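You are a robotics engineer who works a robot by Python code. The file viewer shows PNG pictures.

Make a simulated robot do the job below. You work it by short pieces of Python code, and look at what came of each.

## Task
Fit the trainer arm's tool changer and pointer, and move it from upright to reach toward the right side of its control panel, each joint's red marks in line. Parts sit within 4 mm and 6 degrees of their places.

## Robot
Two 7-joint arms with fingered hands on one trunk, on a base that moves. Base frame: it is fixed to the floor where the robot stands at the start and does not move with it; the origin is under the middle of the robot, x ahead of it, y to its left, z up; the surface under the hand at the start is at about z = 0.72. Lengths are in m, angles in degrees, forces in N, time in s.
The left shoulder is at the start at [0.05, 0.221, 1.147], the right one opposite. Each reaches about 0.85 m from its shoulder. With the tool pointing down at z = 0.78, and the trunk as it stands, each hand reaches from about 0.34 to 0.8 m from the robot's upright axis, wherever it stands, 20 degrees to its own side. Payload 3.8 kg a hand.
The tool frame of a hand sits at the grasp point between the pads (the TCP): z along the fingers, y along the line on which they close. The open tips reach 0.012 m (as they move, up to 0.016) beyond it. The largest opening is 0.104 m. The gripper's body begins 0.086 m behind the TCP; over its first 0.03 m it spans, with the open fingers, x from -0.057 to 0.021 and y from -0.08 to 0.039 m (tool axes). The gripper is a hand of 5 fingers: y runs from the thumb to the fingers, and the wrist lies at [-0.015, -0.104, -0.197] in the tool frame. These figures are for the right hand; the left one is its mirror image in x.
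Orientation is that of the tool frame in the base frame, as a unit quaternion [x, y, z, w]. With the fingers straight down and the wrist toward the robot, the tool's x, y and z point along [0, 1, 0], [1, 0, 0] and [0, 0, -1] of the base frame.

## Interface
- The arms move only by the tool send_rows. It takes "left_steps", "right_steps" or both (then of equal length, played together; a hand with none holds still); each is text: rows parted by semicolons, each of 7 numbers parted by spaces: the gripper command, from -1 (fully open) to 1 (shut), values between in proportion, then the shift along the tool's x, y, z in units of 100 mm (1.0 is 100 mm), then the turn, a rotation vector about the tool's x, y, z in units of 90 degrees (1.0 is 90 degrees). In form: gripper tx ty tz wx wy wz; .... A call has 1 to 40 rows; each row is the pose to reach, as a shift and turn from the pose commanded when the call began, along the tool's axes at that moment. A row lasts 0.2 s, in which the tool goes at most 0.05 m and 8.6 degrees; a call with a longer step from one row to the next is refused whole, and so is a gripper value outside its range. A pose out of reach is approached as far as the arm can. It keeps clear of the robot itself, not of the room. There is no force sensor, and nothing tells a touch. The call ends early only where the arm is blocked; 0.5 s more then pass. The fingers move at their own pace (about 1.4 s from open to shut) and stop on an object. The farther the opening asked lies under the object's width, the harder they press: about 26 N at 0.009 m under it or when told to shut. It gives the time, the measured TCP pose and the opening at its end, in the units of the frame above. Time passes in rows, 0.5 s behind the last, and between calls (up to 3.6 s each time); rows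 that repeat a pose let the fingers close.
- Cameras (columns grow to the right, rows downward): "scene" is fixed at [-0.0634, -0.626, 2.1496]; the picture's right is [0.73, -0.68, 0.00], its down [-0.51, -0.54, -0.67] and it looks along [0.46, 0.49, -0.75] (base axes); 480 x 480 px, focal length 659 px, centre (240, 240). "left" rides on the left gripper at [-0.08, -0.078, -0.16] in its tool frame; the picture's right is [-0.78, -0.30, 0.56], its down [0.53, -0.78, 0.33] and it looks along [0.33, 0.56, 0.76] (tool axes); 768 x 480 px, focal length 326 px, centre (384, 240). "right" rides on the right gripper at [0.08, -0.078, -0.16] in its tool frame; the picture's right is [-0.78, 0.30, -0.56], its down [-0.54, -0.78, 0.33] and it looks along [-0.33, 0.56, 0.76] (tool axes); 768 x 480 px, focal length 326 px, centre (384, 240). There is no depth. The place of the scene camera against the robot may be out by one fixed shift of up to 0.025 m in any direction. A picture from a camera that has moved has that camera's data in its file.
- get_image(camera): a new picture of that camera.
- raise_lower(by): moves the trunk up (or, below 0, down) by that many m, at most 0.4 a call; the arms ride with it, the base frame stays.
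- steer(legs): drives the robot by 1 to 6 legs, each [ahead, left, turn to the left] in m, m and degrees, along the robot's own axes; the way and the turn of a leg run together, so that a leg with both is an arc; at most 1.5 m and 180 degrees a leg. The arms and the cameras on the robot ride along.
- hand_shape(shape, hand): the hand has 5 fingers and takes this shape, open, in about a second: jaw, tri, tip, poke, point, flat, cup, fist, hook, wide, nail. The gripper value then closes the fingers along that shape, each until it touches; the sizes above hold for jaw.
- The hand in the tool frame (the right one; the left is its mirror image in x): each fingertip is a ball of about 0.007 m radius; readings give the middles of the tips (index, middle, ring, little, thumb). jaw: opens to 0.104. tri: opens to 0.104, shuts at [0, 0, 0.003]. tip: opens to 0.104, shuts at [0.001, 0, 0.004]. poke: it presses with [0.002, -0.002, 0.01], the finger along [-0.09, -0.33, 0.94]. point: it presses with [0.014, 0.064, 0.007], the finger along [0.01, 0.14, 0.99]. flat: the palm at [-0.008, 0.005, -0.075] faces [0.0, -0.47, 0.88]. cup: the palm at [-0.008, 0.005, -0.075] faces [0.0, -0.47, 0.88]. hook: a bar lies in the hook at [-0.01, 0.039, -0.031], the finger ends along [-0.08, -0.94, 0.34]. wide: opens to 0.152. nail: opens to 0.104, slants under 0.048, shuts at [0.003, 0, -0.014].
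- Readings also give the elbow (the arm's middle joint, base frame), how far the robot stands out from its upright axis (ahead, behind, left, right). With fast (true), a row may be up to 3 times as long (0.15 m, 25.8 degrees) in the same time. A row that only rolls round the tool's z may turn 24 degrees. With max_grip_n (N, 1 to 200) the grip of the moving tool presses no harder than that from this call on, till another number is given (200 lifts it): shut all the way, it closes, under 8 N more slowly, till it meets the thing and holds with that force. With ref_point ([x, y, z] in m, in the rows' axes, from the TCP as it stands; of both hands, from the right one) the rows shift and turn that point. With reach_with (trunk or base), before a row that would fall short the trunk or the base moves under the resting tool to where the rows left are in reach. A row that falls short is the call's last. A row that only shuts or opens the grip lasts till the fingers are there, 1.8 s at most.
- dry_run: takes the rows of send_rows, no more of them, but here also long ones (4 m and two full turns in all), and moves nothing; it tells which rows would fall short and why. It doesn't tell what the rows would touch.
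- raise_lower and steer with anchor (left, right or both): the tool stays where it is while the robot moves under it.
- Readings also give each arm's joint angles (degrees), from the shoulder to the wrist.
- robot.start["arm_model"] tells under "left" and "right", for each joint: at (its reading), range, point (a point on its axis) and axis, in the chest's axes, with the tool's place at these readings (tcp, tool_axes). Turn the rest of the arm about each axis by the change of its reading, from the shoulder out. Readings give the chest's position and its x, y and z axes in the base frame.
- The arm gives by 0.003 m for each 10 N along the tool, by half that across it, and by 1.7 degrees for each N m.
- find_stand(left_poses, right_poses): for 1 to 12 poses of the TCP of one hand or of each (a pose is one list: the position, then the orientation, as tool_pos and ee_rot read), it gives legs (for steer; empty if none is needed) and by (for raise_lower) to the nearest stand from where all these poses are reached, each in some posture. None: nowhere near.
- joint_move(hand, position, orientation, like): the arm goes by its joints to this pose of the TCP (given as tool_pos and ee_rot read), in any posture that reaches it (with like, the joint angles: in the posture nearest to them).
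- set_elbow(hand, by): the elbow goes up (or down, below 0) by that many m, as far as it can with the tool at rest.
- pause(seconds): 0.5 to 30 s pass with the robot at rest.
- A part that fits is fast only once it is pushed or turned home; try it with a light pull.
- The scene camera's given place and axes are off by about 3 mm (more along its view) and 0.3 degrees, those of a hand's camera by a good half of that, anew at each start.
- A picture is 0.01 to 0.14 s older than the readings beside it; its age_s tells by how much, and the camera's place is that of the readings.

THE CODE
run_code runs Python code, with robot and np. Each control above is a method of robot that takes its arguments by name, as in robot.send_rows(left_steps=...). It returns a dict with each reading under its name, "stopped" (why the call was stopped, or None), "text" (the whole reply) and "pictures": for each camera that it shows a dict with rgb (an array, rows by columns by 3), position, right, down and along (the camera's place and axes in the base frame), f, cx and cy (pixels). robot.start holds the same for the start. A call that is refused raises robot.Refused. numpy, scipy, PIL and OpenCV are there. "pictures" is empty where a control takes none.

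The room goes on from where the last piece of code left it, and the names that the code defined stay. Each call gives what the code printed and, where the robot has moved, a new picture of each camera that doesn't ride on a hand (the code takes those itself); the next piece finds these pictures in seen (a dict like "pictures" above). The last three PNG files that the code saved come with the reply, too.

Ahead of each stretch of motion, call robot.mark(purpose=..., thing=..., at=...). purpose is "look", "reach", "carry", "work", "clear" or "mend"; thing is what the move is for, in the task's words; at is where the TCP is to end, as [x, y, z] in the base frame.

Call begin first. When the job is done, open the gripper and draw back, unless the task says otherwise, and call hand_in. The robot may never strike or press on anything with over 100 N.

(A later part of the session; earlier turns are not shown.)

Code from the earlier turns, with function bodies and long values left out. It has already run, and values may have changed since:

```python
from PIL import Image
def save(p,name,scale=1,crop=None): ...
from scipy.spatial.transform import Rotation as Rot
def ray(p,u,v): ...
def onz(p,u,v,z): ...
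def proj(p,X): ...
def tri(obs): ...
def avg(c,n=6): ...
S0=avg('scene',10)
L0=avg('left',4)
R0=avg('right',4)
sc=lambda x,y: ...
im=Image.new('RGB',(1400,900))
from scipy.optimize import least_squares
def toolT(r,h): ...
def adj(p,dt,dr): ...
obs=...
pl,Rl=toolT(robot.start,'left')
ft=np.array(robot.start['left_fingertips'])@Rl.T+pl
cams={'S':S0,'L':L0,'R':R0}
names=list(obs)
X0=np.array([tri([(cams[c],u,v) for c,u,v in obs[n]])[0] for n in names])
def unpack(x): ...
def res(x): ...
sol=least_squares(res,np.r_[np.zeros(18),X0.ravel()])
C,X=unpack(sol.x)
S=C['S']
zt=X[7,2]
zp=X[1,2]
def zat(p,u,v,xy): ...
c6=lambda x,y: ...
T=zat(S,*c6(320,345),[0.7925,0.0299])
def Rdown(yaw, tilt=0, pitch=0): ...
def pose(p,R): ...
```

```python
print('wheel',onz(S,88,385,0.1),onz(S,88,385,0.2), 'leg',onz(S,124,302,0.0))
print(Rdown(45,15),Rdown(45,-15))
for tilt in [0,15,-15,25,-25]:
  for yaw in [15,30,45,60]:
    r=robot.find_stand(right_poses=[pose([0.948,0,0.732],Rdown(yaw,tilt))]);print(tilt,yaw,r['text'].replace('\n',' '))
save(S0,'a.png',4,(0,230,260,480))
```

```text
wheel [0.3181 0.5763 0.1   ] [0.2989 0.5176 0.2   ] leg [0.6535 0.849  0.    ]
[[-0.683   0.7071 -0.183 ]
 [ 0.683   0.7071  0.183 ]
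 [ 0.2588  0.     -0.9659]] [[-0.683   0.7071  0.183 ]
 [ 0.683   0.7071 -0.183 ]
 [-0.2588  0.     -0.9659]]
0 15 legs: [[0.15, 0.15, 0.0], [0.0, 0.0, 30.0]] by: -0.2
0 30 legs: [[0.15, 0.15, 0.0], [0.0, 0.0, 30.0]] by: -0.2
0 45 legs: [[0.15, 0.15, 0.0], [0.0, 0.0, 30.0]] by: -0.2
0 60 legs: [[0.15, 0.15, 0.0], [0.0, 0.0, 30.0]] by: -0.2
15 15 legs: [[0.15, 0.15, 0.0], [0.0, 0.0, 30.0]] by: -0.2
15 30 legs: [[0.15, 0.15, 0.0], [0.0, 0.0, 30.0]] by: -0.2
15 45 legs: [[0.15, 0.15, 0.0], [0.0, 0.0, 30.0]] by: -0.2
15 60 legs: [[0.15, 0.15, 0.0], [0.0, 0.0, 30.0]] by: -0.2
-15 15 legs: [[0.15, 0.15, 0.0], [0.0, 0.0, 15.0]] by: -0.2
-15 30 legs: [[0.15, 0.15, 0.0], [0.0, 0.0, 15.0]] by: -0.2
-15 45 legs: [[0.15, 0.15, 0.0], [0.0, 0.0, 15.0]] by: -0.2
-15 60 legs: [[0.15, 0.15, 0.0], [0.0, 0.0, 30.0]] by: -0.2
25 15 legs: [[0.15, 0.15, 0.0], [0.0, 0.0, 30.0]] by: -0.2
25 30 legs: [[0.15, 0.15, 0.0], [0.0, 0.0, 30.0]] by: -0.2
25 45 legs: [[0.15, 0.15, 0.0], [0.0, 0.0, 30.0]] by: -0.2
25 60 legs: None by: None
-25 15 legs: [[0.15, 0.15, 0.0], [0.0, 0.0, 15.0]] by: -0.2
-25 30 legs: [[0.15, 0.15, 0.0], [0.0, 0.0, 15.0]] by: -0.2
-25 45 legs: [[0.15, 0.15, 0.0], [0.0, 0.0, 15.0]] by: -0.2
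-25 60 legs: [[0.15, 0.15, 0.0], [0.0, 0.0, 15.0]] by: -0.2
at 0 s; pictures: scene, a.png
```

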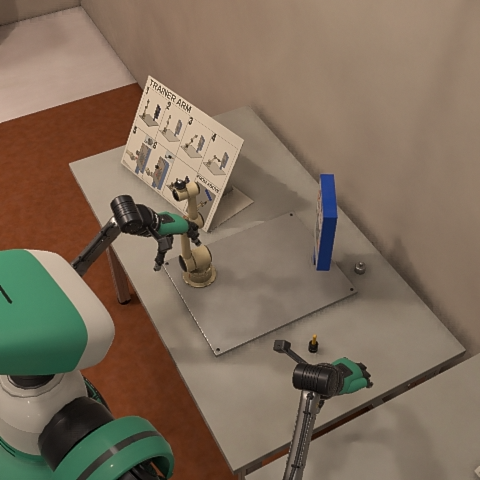

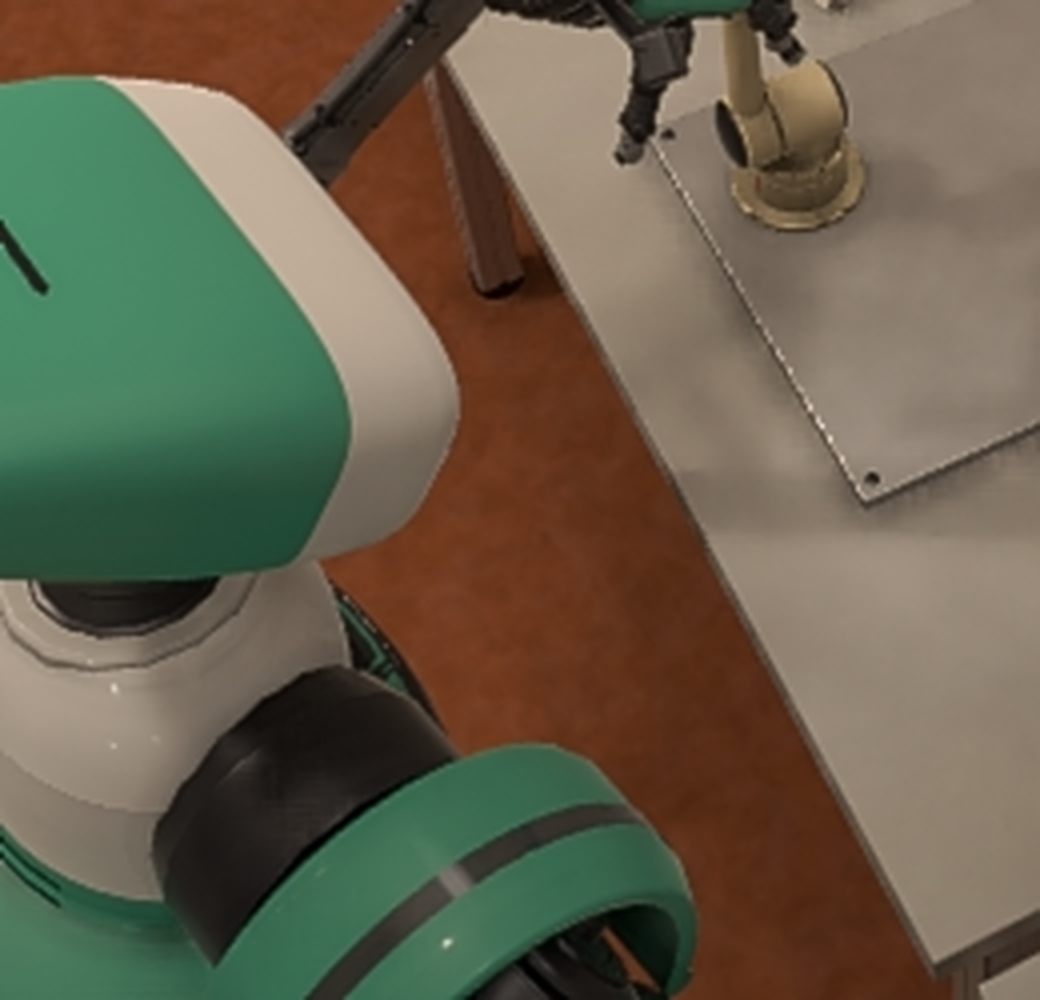

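```python
AM=robot.start['arm_model']
def fk(h,q):
    m=AM[h];R=np.eye(3);t=np.zeros(3);pts=[];axs=[]
    for i in range(7):
        p=np.array(m['point'][i]);a=np.array(m['axis'][i]);a=a/np.linalg.norm(a)
        pts.append(R@p+t);axs.append(R@a)
        Ri=Rot.from_rotvec(a*np.radians(q[i]-m['at'][i])).as_matrix()
        t=t+R@(p-Ri@p);R=R@Ri
    return R@np.array(m['tcp'])+t,R@np.array(m['tool_axes']).T,np.array(pts),np.array(axs)
def chest(r): return np.array(r['chest position']),np.array(r['chest axes']).T
def ik(h,p,R,ch,q0,w=0.002):
    c,Rc=ch;pc=Rc.T@(np.array(p)-c);Rr=Rc.T@R
    rg=np.array(AM[h]['range'],float)
    def f(q):
        t,Q,_,_=fk(h,q)
        return np.r_[(t-pc)*100,Rot.from_matrix(Q@Rr.T).as_rotvec()*20,w*(q-np.array(q0))]
    s=least_squares(f,np.clip(q0,rg[:,0]+3.1,rg[:,1]-3.1),bounds=(rg[:,0]+3,rg[:,1]-3))
    t,Q,pts,_=fk(h,s.x)
    return s.x,np.linalg.norm(s.fun[:3])*10,np.degrees(np.linalg.norm(s.fun[3:6])/20),pts@Rc.T+c
st=robot.start
for h in('left','right'):
    t,Q,pts,_=fk(h,st[h+'_joint angles']);c,Rc=chest(st)
    print(Rc@t+c,st[h+'_tool_pos'],pts@Rc.T+c,np.linalg.norm(pts[3]-pts[1]),np.linalg.norm(pts[5]-pts[3]),Q.T@(pts[5]-t))
def row(p0,R0,p,R,g):
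    return '%.3f '%g+' '.join('%.5f'%x for x in np.r_[R0.T@(np.array(p)-p0)*10,Rot.from_matrix(R0.T@R).as_rotvec()/(np.pi/2)])
pr,Rr=toolT(st,'right')
for x in [0.75,0.8,0.85,0.9,0.95]:
    print(x,robot.dry_run(right_steps=row(pr,Rr,[x,-0.221,0.735],Rdown(0,0),-1))['text'])
print(robot.dry_run(right_steps=row(pr,Rr,[0.948,0,0.735],Rdown(40,15),-1))['text'])
```

```text
[0.4991 0.2175 0.9604] [0.4998, 0.2165, 0.9601] [[0.0501 0.1522 1.1462]
 [0.0501 0.2212 1.1462]
 [0.0851 0.2587 1.0751]
 [0.1938 0.3418 0.9204]
 [0.275  0.3124 0.9871]
 [0.3946 0.2326 1.1576]
 [0.4277 0.2326 1.1137]] 0.29350538413119 0.3293985579810575 [ 0.015  -0.1044 -0.1973]
[ 0.5383 -0.2544  0.8827] [0.5386, -0.2546, 0.8837] [[ 0.0501 -0.152   1.1462]
 [ 0.0501 -0.221   1.1462]
 [ 0.0761 -0.2785  1.0855]
 [ 0.1647 -0.4063  0.9495]
 [ 0.2639 -0.3728  0.98  ]
 [ 0.4342 -0.2693  1.0802]
 [ 0.4673 -0.2693  1.0362]] 0.2935221457823486 0.32931125252155424 [-0.015  -0.1045 -0.1973]
0.75 right hand would fall short: row 1 (row 1: the arm is stretched; short by 0.011 m and 0.0 degrees; the last pose is in reach with the trunk moved by -0.1 m; with reach_with the robot looks for a place from which the rows are in reach)
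right fingertips at the last pose, as now bent (base frame): [[0.808, -0.215, 0.733], [0.81, -0.232, 0.732], [0.81, -0.249, 0.736], [0.807, -0.264, 0.755], [0.691, -0.221, 0.733]]
0.8 right hand would fall short: row 1 (row 1: the arm is stretched; short by 0.059 m and 0.0 degrees; the last pose is in reach with the trunk moved by -0.2 m; with reach_with the robot looks for a place from which the rows are in reach)
right fingertips at the last pose, as now bent (base frame): [[0.858, -0.215, 0.733], [0.86, -0.232, 0.732], [0.86, -0.249, 0.736], [0.857, -0.264, 0.755], [0.741, -0.221, 0.733]]
0.85 right hand would fall short: row 1 (row 1: the arm is stretched; short by 0.107 m and 0.0 degrees; the last pose is in reach with the trunk moved by -0.2 m; with reach_with the robot looks for a place from which the rows are in reach)
right fingertips at the last pose, as now bent (base frame): [[0.908, -0.215, 0.733], [0.91, -0.232, 0.732], [0.91, -0.249, 0.736], [0.907, -0.264, 0.755], [0.791, -0.221, 0.734]]
0.9 right hand would fall short: row 1 (row 1: the arm is stretched; short by 0.155 m and 0.0 degrees; no clear posture reaches the last pose from here; it does with the base 0.2 m ahead and 0.0 to the left and the trunk moved by -0.15; with reach_with the robot looks for a place from which the rows are in reach)
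right fingertips at the last pose, as now bent (base frame): [[0.958, -0.215, 0.733], [0.96, -0.232, 0.732], [0.96, -0.249, 0.736], [0.957, -0.264, 0.755], [0.841, -0.221, 0.734]]
0.95 right hand would fall short: row 1 (row 1: the arm is stretched; short by 0.203 m and 0.0 degrees; no clear posture reaches the last pose from here; it does with the base 0.2 m ahead and 0.0 to the left and the trunk moved by -0.15; with reach_with the robot looks for a place from which the rows are in reach)
right fingertips at the last pose, as now bent (base frame): [[1.008, -0.215, 0.733], [1.01, -0.232, 0.732], [1.01, -0.249, 0.736], [1.007, -0.264, 0.755], [0.891, -0.221, 0.734]]
right hand would fall short: row 1 (row 1: the arm is stretched; short by 0.259 m and 21.0 degrees; no clear posture reaches the last pose from here; it does with the base 0.3 m ahead and 0.0 to the left and the trunk moved by -0.15; with reach_with the robot looks for a place from which the rows are in reach)
right fingertips at the last pose, as now bent (base frame): [[0.989, 0.042, 0.734], [1.0, 0.031, 0.729], [1.011, 0.017, 0.728], [1.022, 0.001, 0.743], [0.903, -0.037, 0.733]]
at 0 s; pictures: scene
```

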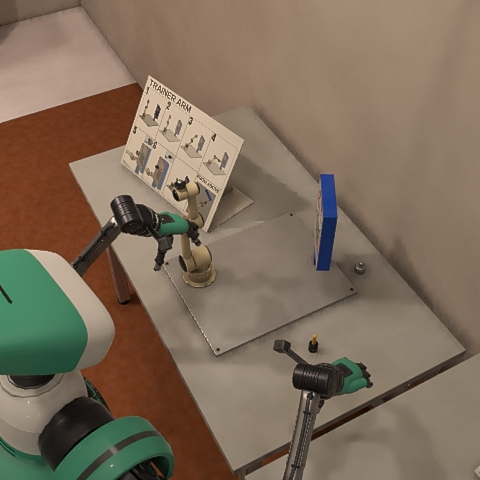

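```python
from scipy.spatial.transform import Slerp
from scipy.interpolate import PchipInterpolator
from scipy.spatial.transform import RotationSpline
last=robot.start
CMD={h:toolT(last,h) for h in('left','right')}
G={'left':-1.0,'right':-1.0}
def sync(r,hands=('left','right')):
    global last
    last=r
    for h in hands: CMD[h]=toolT(r,h)
def ang(Ra,Rb): return np.degrees(Rot.from_matrix(Ra.T@Rb).magnitude())
def curve(h,wps,v,w):
    ps=[CMD[h][0]]+[np.array(x[0],float) for x in wps];Rs=[CMD[h][1]]+[x[1] for x in wps]
    gs=[G[h]]
    for x in wps: gs.append(x[2] if len(x)>2 else gs[-1])
    s=np.r_[0,np.cumsum([max(np.linalg.norm(ps[i+1]-ps[i])/v,ang(Rs[i],Rs[i+1])/w,0.05) for i in range(len(wps))])]
    fp=PchipInterpolator(s,np.array(ps))
    rv=[Rot.from_matrix(Rs[0].T@R).as_rotvec() for R in Rs]
    fr=PchipInterpolator(s,np.array(rv))
    return s[-1],(lambda t:(fp(t),Rs[0]@Rot.from_rotvec(fr(t)).as_matrix(),float(np.interp(t,s,gs))))
def ease(n,k=2.0):
    t=np.arange(n)+0.5; vv=np.minimum(1,np.minimum(t/k,(n-t)/k)); c=np.cumsum(vv); return c/c[-1]
def plan(left=None,right=None,v=0.035,w=6.0):
    cs={h:curve(h,x,v,w) for h,x in(('left',left),('right',right)) if x}
    n=int(np.ceil(max(c[0] for c in cs.values())))+1
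    while True:
        out={h:[c[1](u*c[0]) for u in ease(n)] for h,c in cs.items()}
        ok=True
        for h,L in out.items():
            prev=CMD[h]
            for x in L:
                if np.linalg.norm(x[0]-prev[0])>min(0.048,v*1.35) or ang(prev[1],x[1])>min(8.3,w*1.35): ok=False
                prev=x
        if ok: return out
        n+=1
def steps(pl): return {h+'_steps':'; '.join(row(*CMD[h],*x) for x in L) for h,L in pl.items()}
def dry(pl):
    r=robot.dry_run(**steps(pl)); print([len(L) for L in pl.values()],r['text'])
def show(r):
    for h in('left','right'):
        p,R=toolT(r,h)
        print(h,p,'err mm',np.round((p-CMD[h][0])*1000,1),'deg',np.round(np.degrees(Rot.from_matrix(R@CMD[h][1].T).as_rotvec()),1),'gap',r[h+'_finger_gap'],'q',r[h+'_joint angles'],'elbow',r[h+'_elbow'])
    print('stopped',r['stopped'],'base',r['robot x, y, heading'],'chest',r['chest position'],r['chest axes'][0],'t',r['clock'])
def go(pl,**kw):
    global last
    r=robot.send_rows(**steps(pl),**kw); last=r
    for h,L in pl.items(): CMD[h]=(L[-1][0],L[-1][1]);G[h]=L[-1][2]
    show(r)
    if r['stopped'] or 'short' in r['text']: print(r['text'])
    return r
pl=plan(left=[([0.41,0.2165,0.96],Rdown(0))],right=[([0.70,-0.22,0.87],Rdown(20,10))])
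dry(pl)
# stand check with own model
def chestAt(bx,by,hd,x,z,pitch):
    Rz=Rot.from_euler('z',hd,degrees=True).as_matrix()
    return np.array([bx,by,z])+Rz@np.array([x,0,0]),Rz@Rot.from_euler('y',pitch,degrees=True).as_matrix()
q0=st['right_joint angles']
for yaw,tilt in[(30,15),(40,15),(45,10)]:
    print('changer',yaw,tilt,*ik('right',[0.948,0,0.732],Rdown(yaw,tilt),chestAt(.15,.15,32,0.06,1.06,18),q0)[:3])
for z in[1.15,1.25,1.33]:
  for yaw in[30,50,70]:
    q,e,a,pts=ik('right',[0.577,0.289,1.12],Rdown(yaw,15),chestAt(.15,.15,32,0.0,z,5),q0);print('pin',z,yaw,q.round(),round(e,1),round(a,1),pts[3])
  for yaw in[-20,10,40]:
    q,e,a,pts=ik('right',[0.669,-0.086,0.73],Rdown(yaw,15),chestAt(.15,.15,32,0.0,z,5),q0);print('ptr',z,yaw,q.round(),round(e,1),round(a,1),pts[3])
```

```text
[6, 6] every row is in reach
left fingertips at the last pose, as now bent (base frame): [[0.468, 0.212, 0.958], [0.469, 0.229, 0.957], [0.47, 0.246, 0.961], [0.467, 0.261, 0.98], [0.351, 0.218, 0.959]]
right fingertips at the last pose, as now bent (base frame): [[0.753, -0.194, 0.869], [0.759, -0.209, 0.865], [0.765, -0.225, 0.866], [0.769, -0.243, 0.882], [0.645, -0.24, 0.868]]
changer 30 15 [ 44.9626  47.1858   9.8161  59.0659  63.7799 -72.0834 -24.029 ] 0.014758115067928828 0.005599042469554031
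changer 40 15 [ 53.5914  46.5414   7.4915  48.6612  65.4013 -77.3916 -38.1508] 0.023338916193963256 0.008074058084890798
changer 45 10 [ 52.8242  46.9689   6.0217  51.0108  65.0411 -77.2014 -42.4406] 0.02199397580542611 0.007707152243879616
pin 1.15 30 [  69.   37.  -30.  126.   60. -112.   66.] 0.0 0.0 [ 0.5821 -0.035   1.0652]
pin 1.15 50 [  62.   30.  -19.  122.   64. -112.   42.] 0.0 0.0 [ 0.5697 -0.0105  1.0293]
pin 1.15 70 [  61.   26.  -15.  114.   73. -112.   23.] 0.0 0.0 [0.5664 0.0041 1.0236]
ptr 1.15 -20 [ 26. 104. -78. 123.  -1. -39. 145.] 0.0 0.0 [ 0.4463 -0.2681  1.188 ]
ptr 1.15 10 [-26.  16.  43. 113.  50. -63.  -6.] 0.0 0.0 [ 0.2487 -0.1645  0.8986]
ptr 1.15 40 [-16.  22.  45. 100.  66. -80. -39.] 0.0 0.0 [ 0.3045 -0.1671  0.8948]
pin 1.25 30 [  41.   27.  -21.  134.   37. -112.   52.] 0.0 0.0 [ 0.5179 -0.0257  1.0495]
pin 1.25 50 [  41.   32.  -17.  129.   54. -102.   36.] 0.0 0.0 [ 0.5251 -0.0489  1.0603]
pin 1.25 70 [  44.   32.  -16.  121.   67. -101.   17.] 0.0 0.0 [ 0.5306 -0.045   1.0665]
ptr 1.25 -20 [-27.  11.  29. 105.  15. -43.  37.] 0.0 0.0 [ 0.2293 -0.1427  0.9916]
ptr 1.25 10 [-21.  88. -37.  97. -55. -16. 169.] 0.1 0.1 [ 0.4627 -0.2588  1.2118]
ptr 1.25 40 [-16.  24.  36.  83.  70. -66. -50.] 0.0 0.0 [ 0.3133 -0.1664  0.9947]
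pin 1.33 30 [ 26.  30. -22. 135.  29. -99.  50.] 0.0 0.0 [ 0.4757 -0.0704  1.0973]
pin 1.33 50 [ 28.  35. -19. 130.  47. -90.  32.] 0.0 0.0 [ 0.4872 -0.0884  1.1118]
pin 1.33 70 [ 31.  35. -17. 122.  62. -90.  11.] 0.0 0.0 [ 0.4974 -0.0804  1.1184]
ptr 1.33 -20 [-22.  12.  24.  88.  13. -30.  38.] 0.0 0.0 [ 0.2537 -0.1339  1.0618]
ptr 1.33 10 [-24.  58. -16.  79.  47.  -3.  38.] 0.0 0.0 [ 0.3836 -0.2504  1.17  ]
ptr 1.33 40 [ -8.  24.  30.  63.  74. -58. -64.] 0.0 0.0 [ 0.3438 -0.1481  1.0679]
at 0 s; pictures: scene
```

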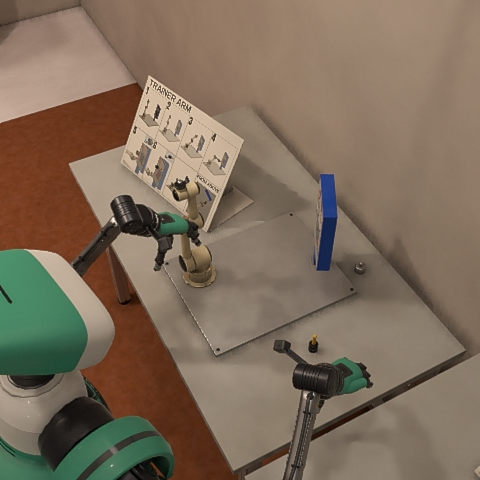

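```python
robot.mark(purpose='reach',thing='tool changer',at=[0.70,-0.22,0.87])
r=robot.hand_shape(shape='tri',hand='right');print(r['right_fingertips'],r['right_finger_gap'])
r=go(pl)
L1=avg('left',3);R1=avg('right',3);S1=avg('scene',6)
save(L1,'l.png',2);save(R1,'r.png',2);save(S1,'s.png',8,(140,160,260,300))
```

```text
[[0.0078, 0.058, 0.0028], [-0.0091, 0.0585, 0.0043], [-0.0254, -0.0086, -0.05], [-0.0356, -0.009, -0.0553], [-0.0002, -0.059, 0.0018]] 0.102
left [0.4088 0.2169 0.9598] err mm [-1.2  0.4 -0.2] deg [ 0.1 -0.1  0. ] gap 0.1035 q [22.0, 35.9, -4.6, 143.1, 32.4, -109.5, 32.6] elbow [0.1381, 0.3923, 0.9239]
right [ 0.7009 -0.2195  0.8695] err mm [ 0.9  0.5 -0.5] deg [-0.  -0.   0.1] gap 0.102 q [63.7, 21.2, -24.2, 53.7, 50.3, -69.2, -12.6] elbow [0.2932, -0.3163, 1.0133]
stopped None base [0.0039, 0.0006, -0.1] chest [0.0108, -0.0001, 1.1515] [0.99, 0.0, -0.1412] t 2.6
at 3 s; pictures: scene, l.png, r.png, s.png
```

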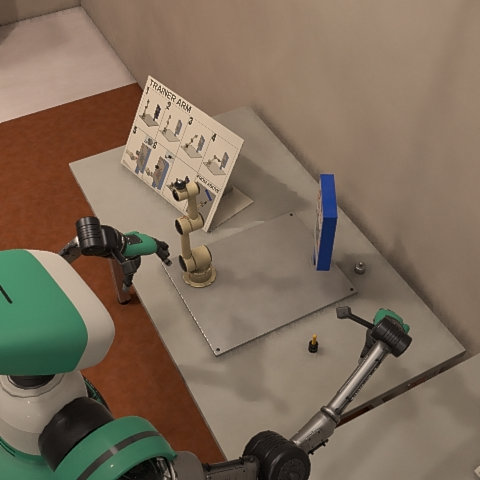

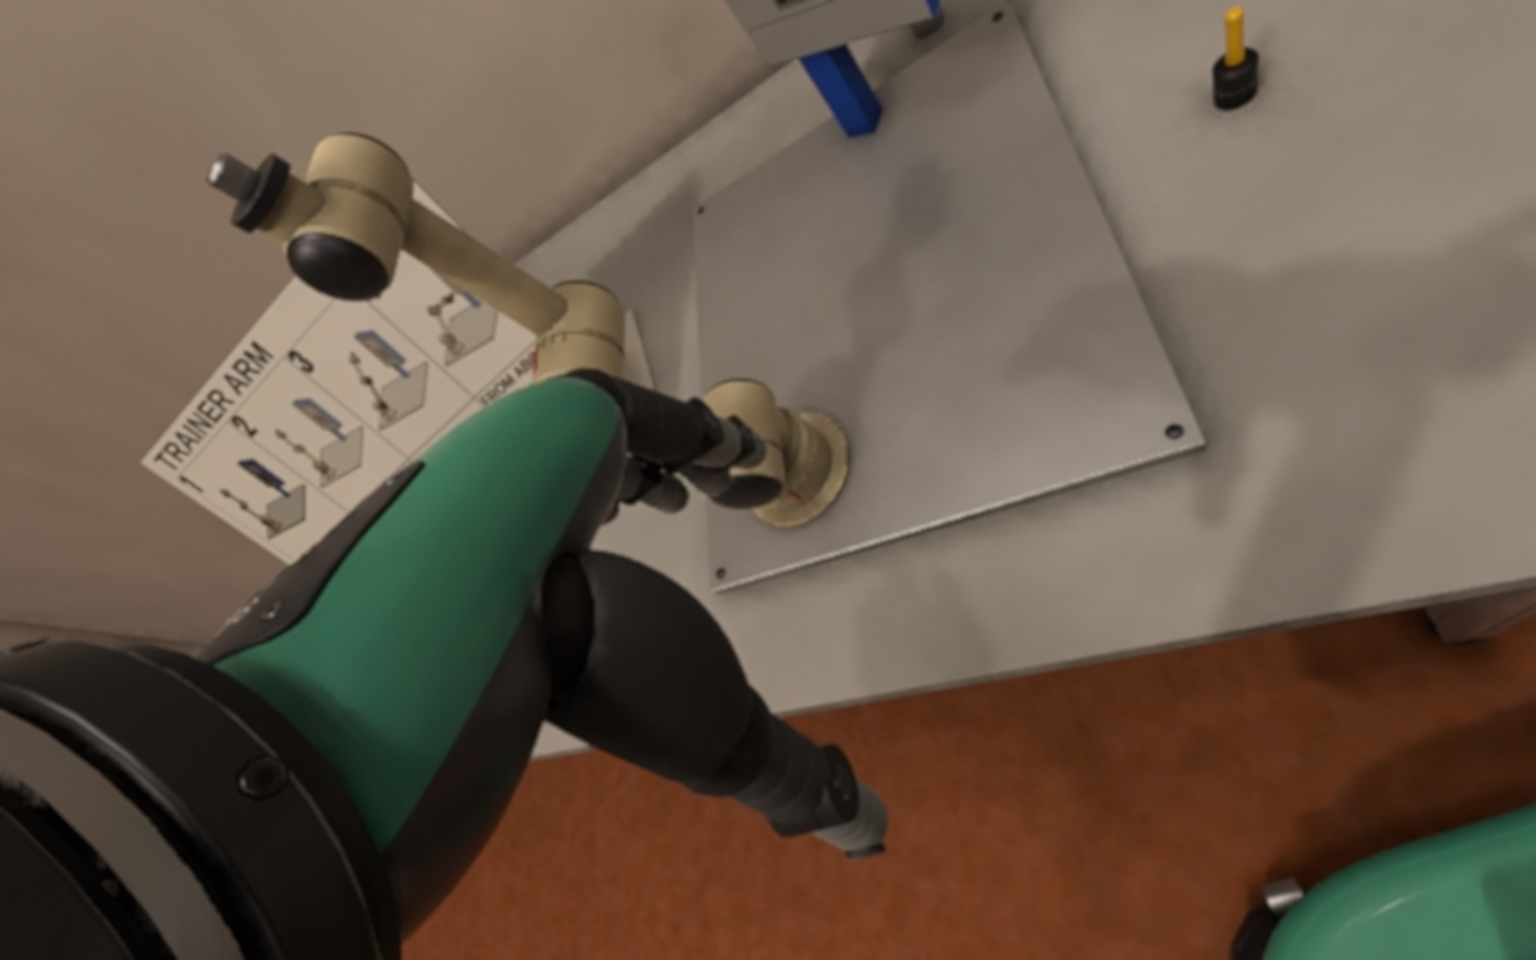

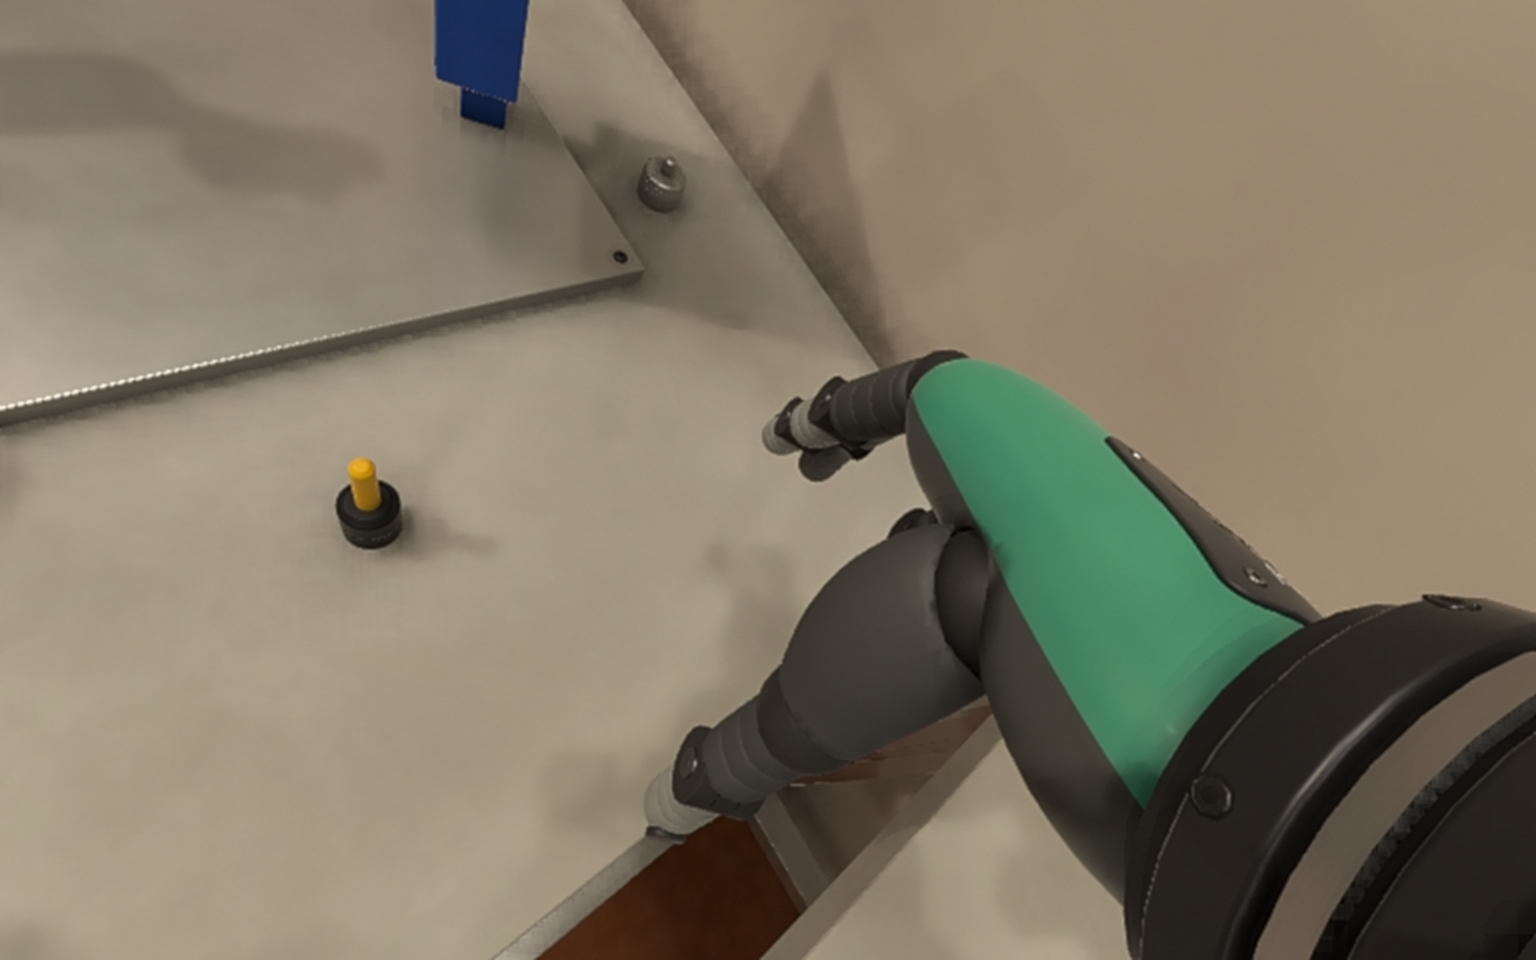

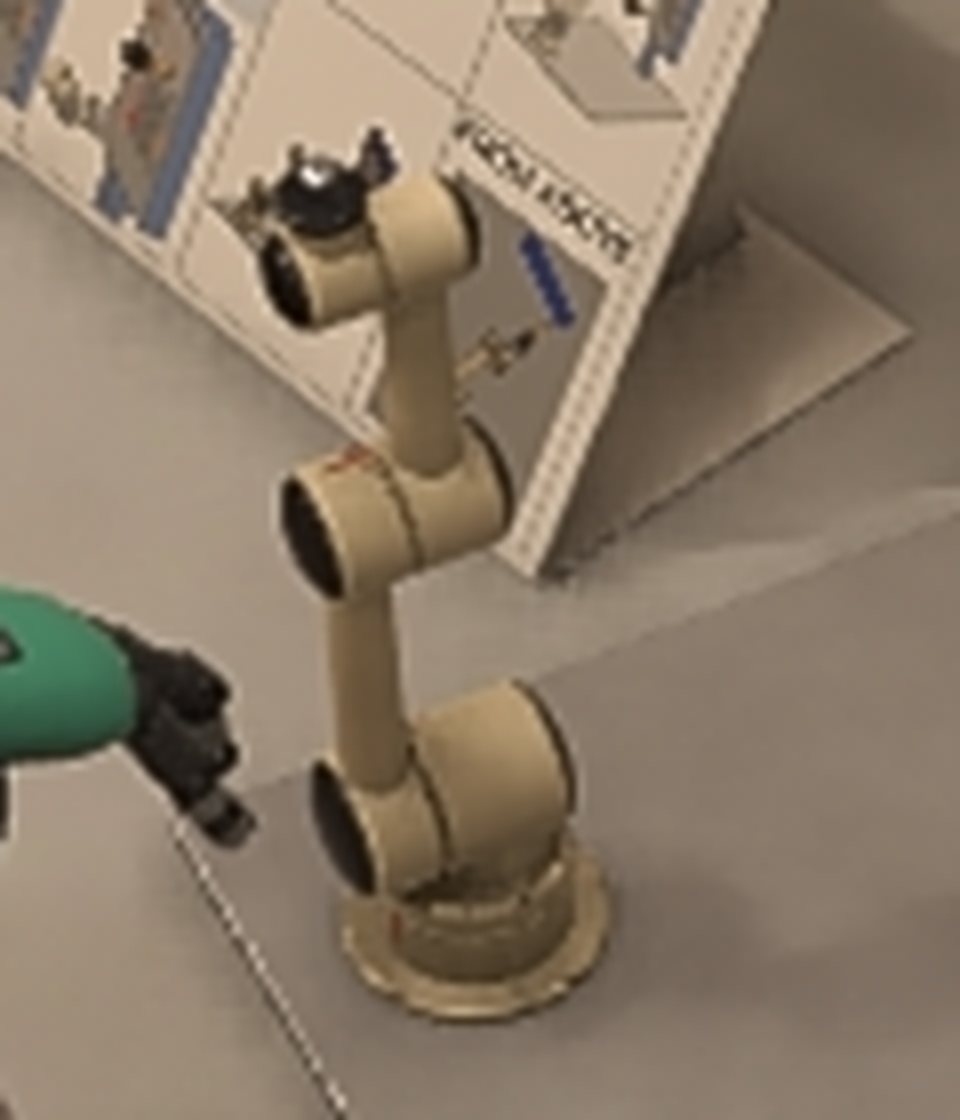

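```python
for z in[0.1,0.2,0.3,0.4]:
    print(z,[onz(L1,u/2,v/2,z)[:2] for u,v in[(1535,812),(1350,865),(1270,950),(1285,890),(1235,950)]])
print('leg foot',[onz(L1,u/2,v/2,0.0)[:2] for u,v in[(1425,610),(1445,643),(1485,637)]])
print('edge',[onz(L1,u/2,v/2,0.7175)[:2] for u,v in[(800,708),(1535,577)]])
print('far edge',[onz(R1,u/2,v/2,0.7175)[:2] for u,v in[(622,0),(875,360)]])
print('ptr',tri([(R0,208.7,101.0),(R1,361/2,467/2),(L1,1235/2,12/2),(L0,679.2,41.5)]))
print('screw',tri([(R0,259.5,10.5),(R1,620/2,257/2),(L1,997/2,17/2),(L0,527.5,31)]))
print('changer',tri([(R1,670/2,161/2),(S,*c6(545,622))]),onz(R1,661/2,196/2,0.7175))
print('panel corners',tri([(R1,436/2,78/2),(S,316.5,270.3),(L0,498.5,36.5)]),tri([(R1,517/2,101/2),(S,*c6(357,662))]))
save(R1,'a.png',14,(295,55,370,125))
save(L1,'b.png',6,(90,50,330,210))
save(L1,'c.png',10,(330,175,440,275))
```

```text
0.1 [array([ 0.2118, -0.0592]), array([0.2154, 0.1076]), array([0.1671, 0.2245]), array([0.2116, 0.1772]), array([0.1751, 0.2566])]
0.2 [array([ 0.2235, -0.0399]), array([0.2267, 0.1105]), array([0.1831, 0.2159]), array([0.2233, 0.1733]), array([0.1903, 0.2449])]
0.3 [array([ 0.2351, -0.0206]), array([0.238 , 0.1134]), array([0.1992, 0.2073]), array([0.235 , 0.1694]), array([0.2056, 0.2332])]
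0.4 [array([ 0.2468, -0.0013]), array([0.2494, 0.1163]), array([0.2152, 0.1988]), array([0.2467, 0.1655]), array([0.2209, 0.2215])]
leg foot [array([ 0.4154, -0.137 ]), array([ 0.3753, -0.1279]), array([ 0.366 , -0.1626])]
edge [array([0.4506, 0.3515]), array([0.3565, 0.001 ])]
far edge [array([1.0929, 0.1782]), array([ 0.9978, -0.1867])]
ptr (array([ 0.6683, -0.0846,  0.7792]), [array([-0.8,  3. ]), array([-2.6,  4.6]), array([-3.7, -1.2]), array([-1.7, -1.8])])
screw (array([ 0.8734, -0.0323,  0.7335]), [array([-0.4,  2.1]), array([-1.4,  1.9]), array([-1.6, -1.4]), array([-0.6, -1.1])])
changer (array([ 0.9352, -0.0068,  0.7663]), [array([-0.1, -0. ]), array([0.1, 0.1])]) [0.9591 0.0044 0.7175]
panel corners (array([0.7938, 0.0306, 0.8238]), [array([-1.4,  2.6]), array([ 0.1, -0.3]), array([-0.7, -1.1])]) (array([0.8124, 0.0029, 0.8322]), [array([-1.4,  0.2]), array([ 0.5, -0.1])])
at 3 s; pictures: a.png, b.png, c.png
```

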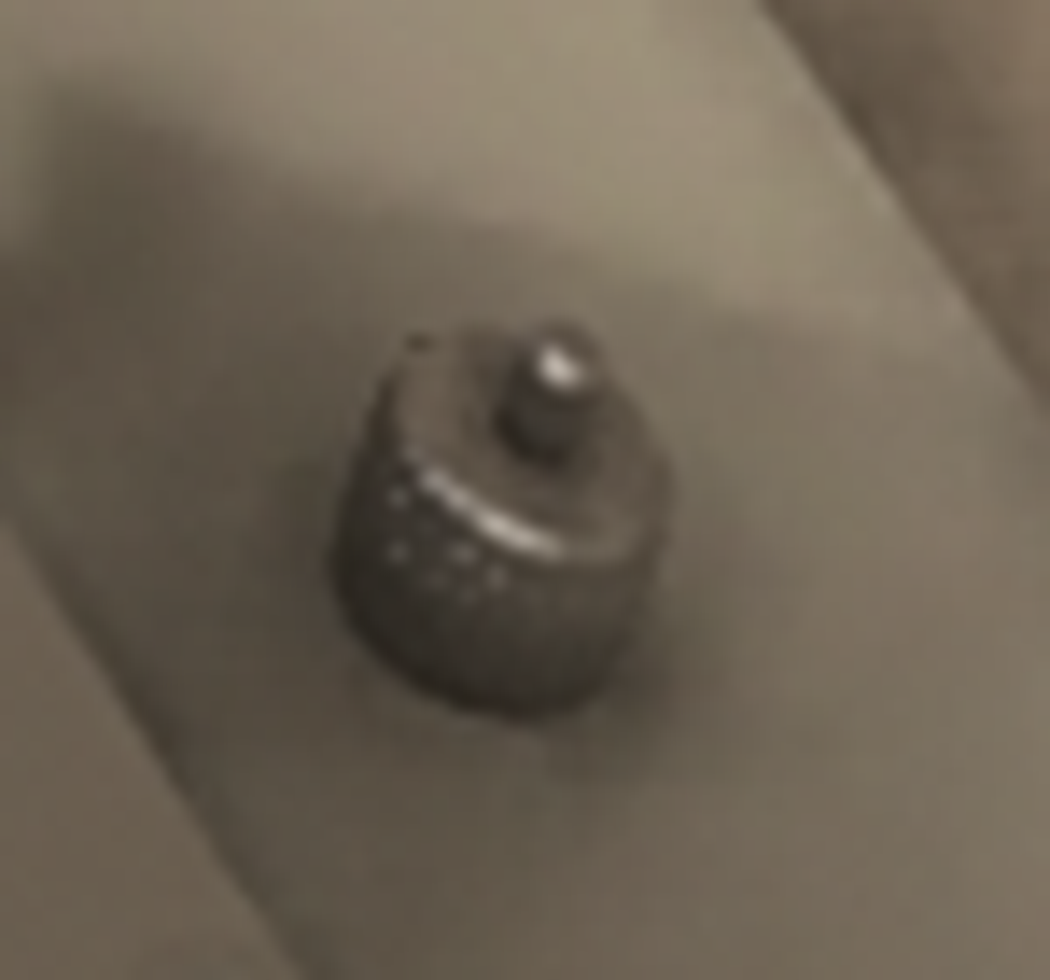

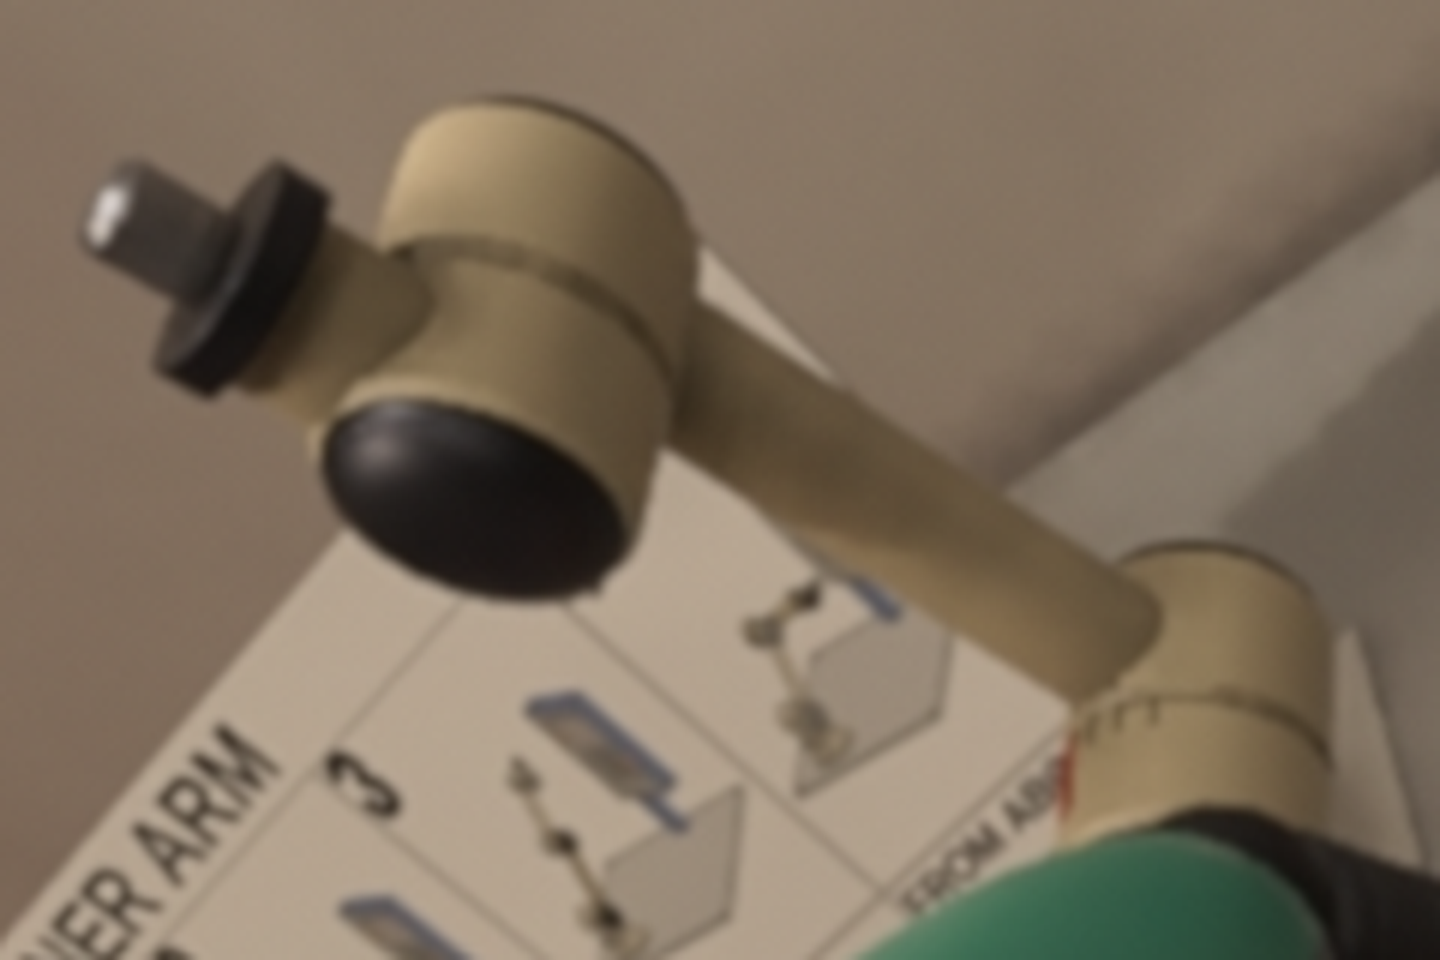

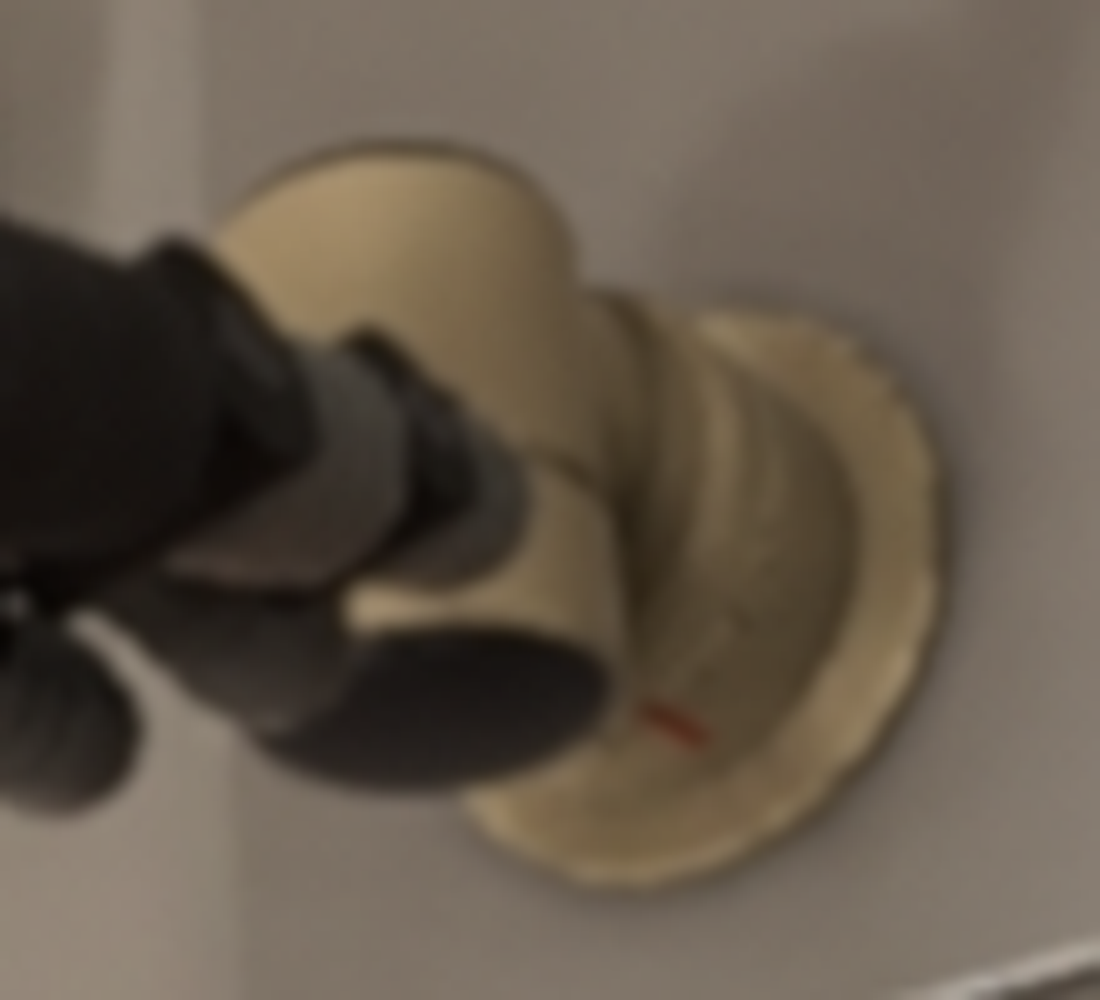

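```python
def sweep(legs,b=(0.0039,0.0006,-0.1)):
    x,y,th=b;th=np.radians(th);out=[]
    for a,l,t in legs:
        n=100
        for i in range(n):
            tm=th+np.radians(t)/n/2
            x+=(a*np.cos(tm)-l*np.sin(tm))/n;y+=(a*np.sin(tm)+l*np.cos(tm))/n;th+=np.radians(t)/n
            out.append((x,y,th))
    return np.array(out)
def clear(legs):
    o=sweep(legs);dl=np.min(np.hypot(o[:,0]-0.372,o[:,1]+0.128))-0.31
    dh=9
    for hx in[(0.48,0.195),(0.48,0.275),(0.48,0.23)]:
        X=o[:,0]+hx[0]*np.cos(o[:,2])-hx[1]*np.sin(o[:,2]);Y=o[:,1]+hx[0]*np.sin(o[:,2])+hx[1]*np.cos(o[:,2])
        dh=min(dh,np.min(np.hypot(X-0.572,Y-0.29))-0.03)
    print(legs,'end',o[-1,:2],np.degrees(o[-1,2]),'leg',round(dl,3),'hand',round(dh,3))
clear([[0.146,0.15,0],[0,0,30]])
clear([[0.182,0.108,30]])
clear([[0.06,0.12,12],[0.115,0.0,20]])
clear([[0.05,0.13,12],[0.125,-0.02,20]])
clear([[0.07,0.12,18],[0.115,-0.015,14]])
```

```text
[[0.146, 0.15, 0], [0, 0, 30]] end [0.1502 0.1503] 29.900000000000023 leg 0.043 hand -0.026
[[0.182, 0.108, 30]] end [0.1503 0.15  ] 29.900000000000023 leg 0.032 hand 0.043
[[0.06, 0.12, 12], [0.115, 0.0, 20]] end [0.1573 0.1686] 31.900000000000038 leg 0.056 hand 0.054
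[[0.05, 0.13, 12], [0.125, -0.02, 20]] end [0.163  0.1627] 31.900000000000038 leg 0.048 hand 0.058
[[0.07, 0.12, 18], [0.115, -0.015, 14]] end [0.1646 0.1642] 31.90000000000003 leg 0.048 hand 0.058
at 3 s; pictures: none, as the robot has not moved
```

```python
robot.mark(purpose='reach',thing='tool changer',at=[0.70,-0.22,0.87])
r=robot.steer(legs=[[0.06,0.12,12],[0.11,0.0,20]],anchor='right');print(r['text']);sync(r)
L2=avg('left',3);R2=avg('right',3)
save(L2,'l.png',2)
pr,Rr=CMD['right']
print(robot.dry_run(right_steps=row(pr,Rr,[0.948,0,0.735],Rdown(35,20),-1))['text'])
```

```text
clock: 9.0
left_tool_pos: [0.3804, 0.5663, 0.9602]
left_ee_rot: [0.487, 0.873, 0.0, 0.0]
left_finger_gap: 0.1035
left_shape: jaw
left_fingertips: [[-0.0067, 0.0579, 0.0029], [0.0112, 0.0596, 0.0048], [0.0283, 0.0603, 0.0001], [0.0431, 0.0573, -0.019], [-0.0003, -0.0594, 0.0021]]
left_joint angles: [21.9, 35.8, -4.7, 142.9, 32.3, -109.4, 32.5]
left_elbow: [0.0563, 0.5676, 0.9224]
right_tool_pos: [0.6979, -0.2222, 0.8701]
right_ee_rot: [0.572, 0.816, 0.051, -0.068]
right_finger_gap: 0.102
right_shape: tri
right_fingertips: [[0.0078, 0.058, 0.0028], [-0.0091, 0.0585, 0.0043], [-0.0243, -0.0068, -0.055], [-0.0364, -0.008, -0.0624], [-0.0004, -0.0605, 0.0015]]
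right_joint angles: [-23.0, 35.4, 68.7, 100.2, 72.2, -84.7, -25.1]
right_elbow: [0.3213, -0.2142, 0.9505]
trunk travel left (down, up): [-0.226, 0.231]
robot x, y, heading: [0.1466, 0.1635, 31.7]
stands out: [0.485, 0.33, 0.464, 0.699]
chest position: [0.156, 0.1714, 1.154]
chest axes: [[0.8412, 0.5224, -0.1397], [-0.5275, 0.8495, 0.0001], [0.1187, 0.0736, 0.9902]]
right hand would fall short: row 1 (row 1: the arm is stretched; short by 0.046 m and 2.0 degrees; the last pose is in reach with the trunk moved by -0.15 m; with reach_with the robot looks for a place from which the rows are in reach)
right fingertips at the last pose, as now bent (base frame): [[0.99, 0.041, 0.735], [1.0, 0.028, 0.728], [0.966, -0.038, 0.778], [0.973, -0.049, 0.781], [0.898, -0.034, 0.733]]
at 9 s; pictures: scene, l.png
```

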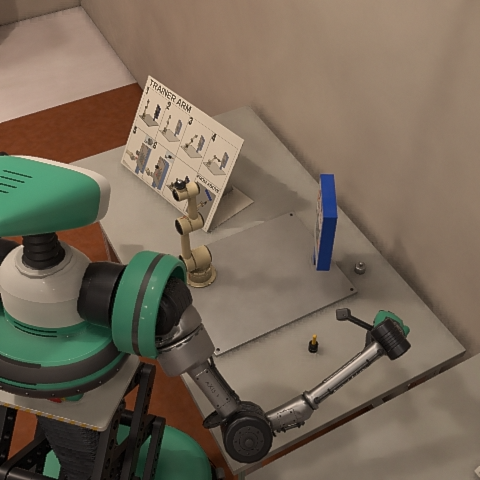

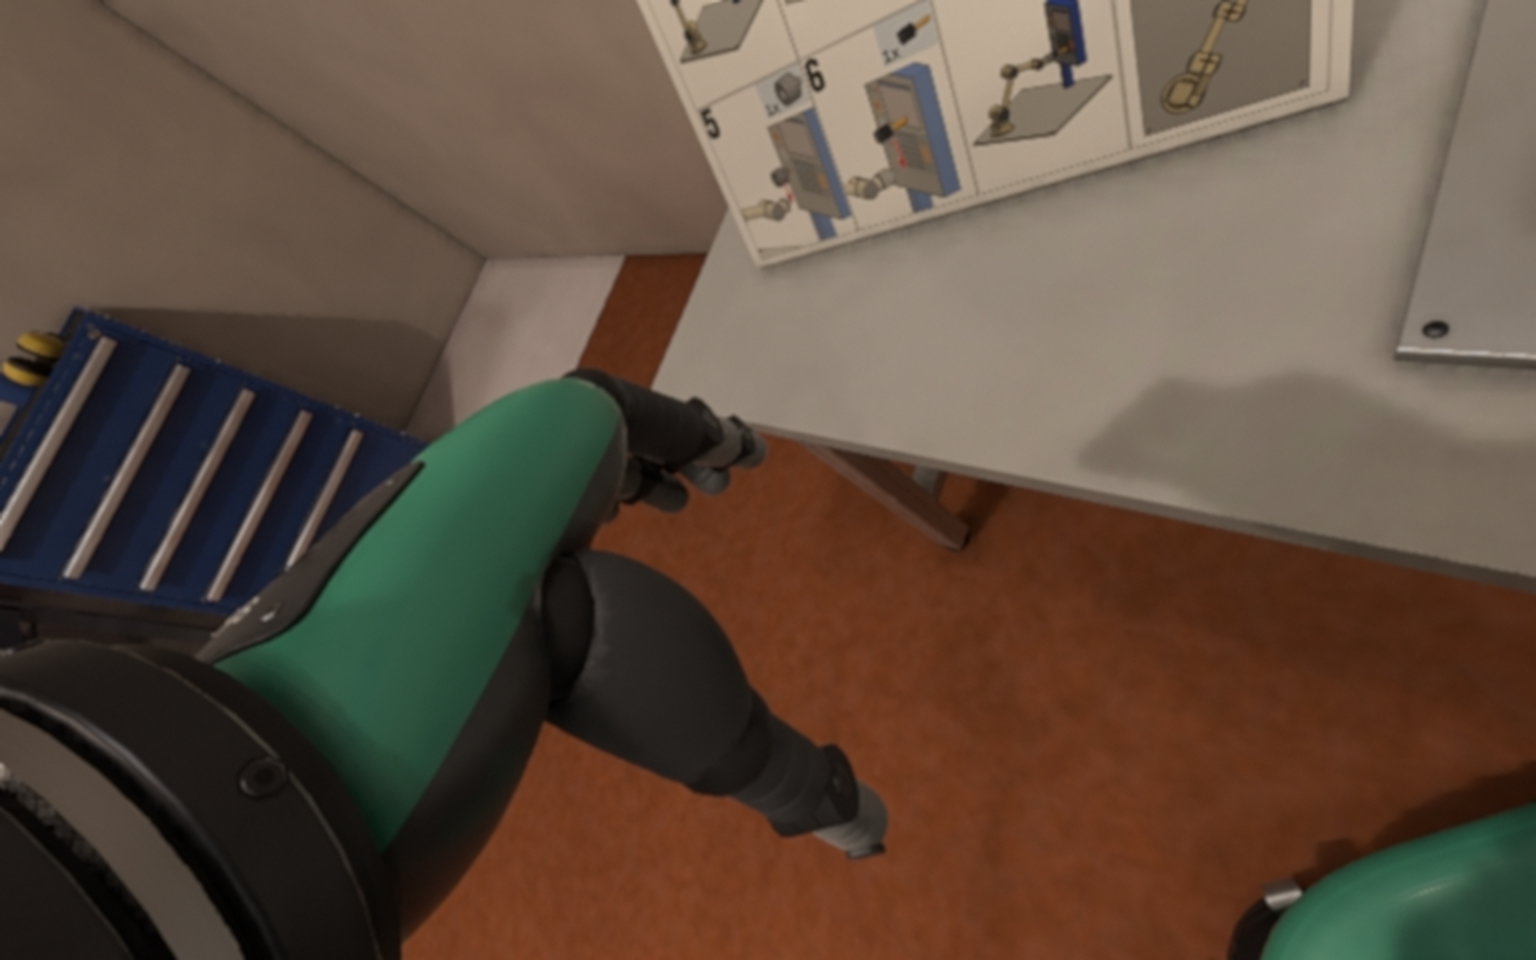

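```python
save(L2,'a.png',9,(340,0,500,135))
save(L2,'b.png',7,(470,0,690,100))
S2=avg('scene',4)
save(S2,'c.png',4,(0,230,300,480))
for z in[0.8,0.9,1.0]: print(z,onz(S,141,360,z),onz(S,101,428,z),onz(S,0,395,z))
for z in[0.4,0.6]: print(z,onz(S,165,420,z),onz(S,155,365,z))
```

```text
0.8 [0.3108 0.1358 0.8   ] [0.1451 0.0587 0.8   ] [0.0247 0.2773 0.8   ]
0.9 [0.2819 0.0791 0.9   ] [0.1287 0.0079 0.9   ] [0.0173 0.2101 0.9   ]
1.0 [0.2531 0.0225 1.    ] [ 0.1123 -0.0429  1.    ] [0.01   0.1428 1.    ]
0.4 [0.3574 0.1592 0.4   ] [0.4465 0.3197 0.4   ]
0.6 [0.3077 0.0694 0.6   ] [0.3865 0.2114 0.6   ]
at 9 s; pictures: a.png, b.png, c.png
```

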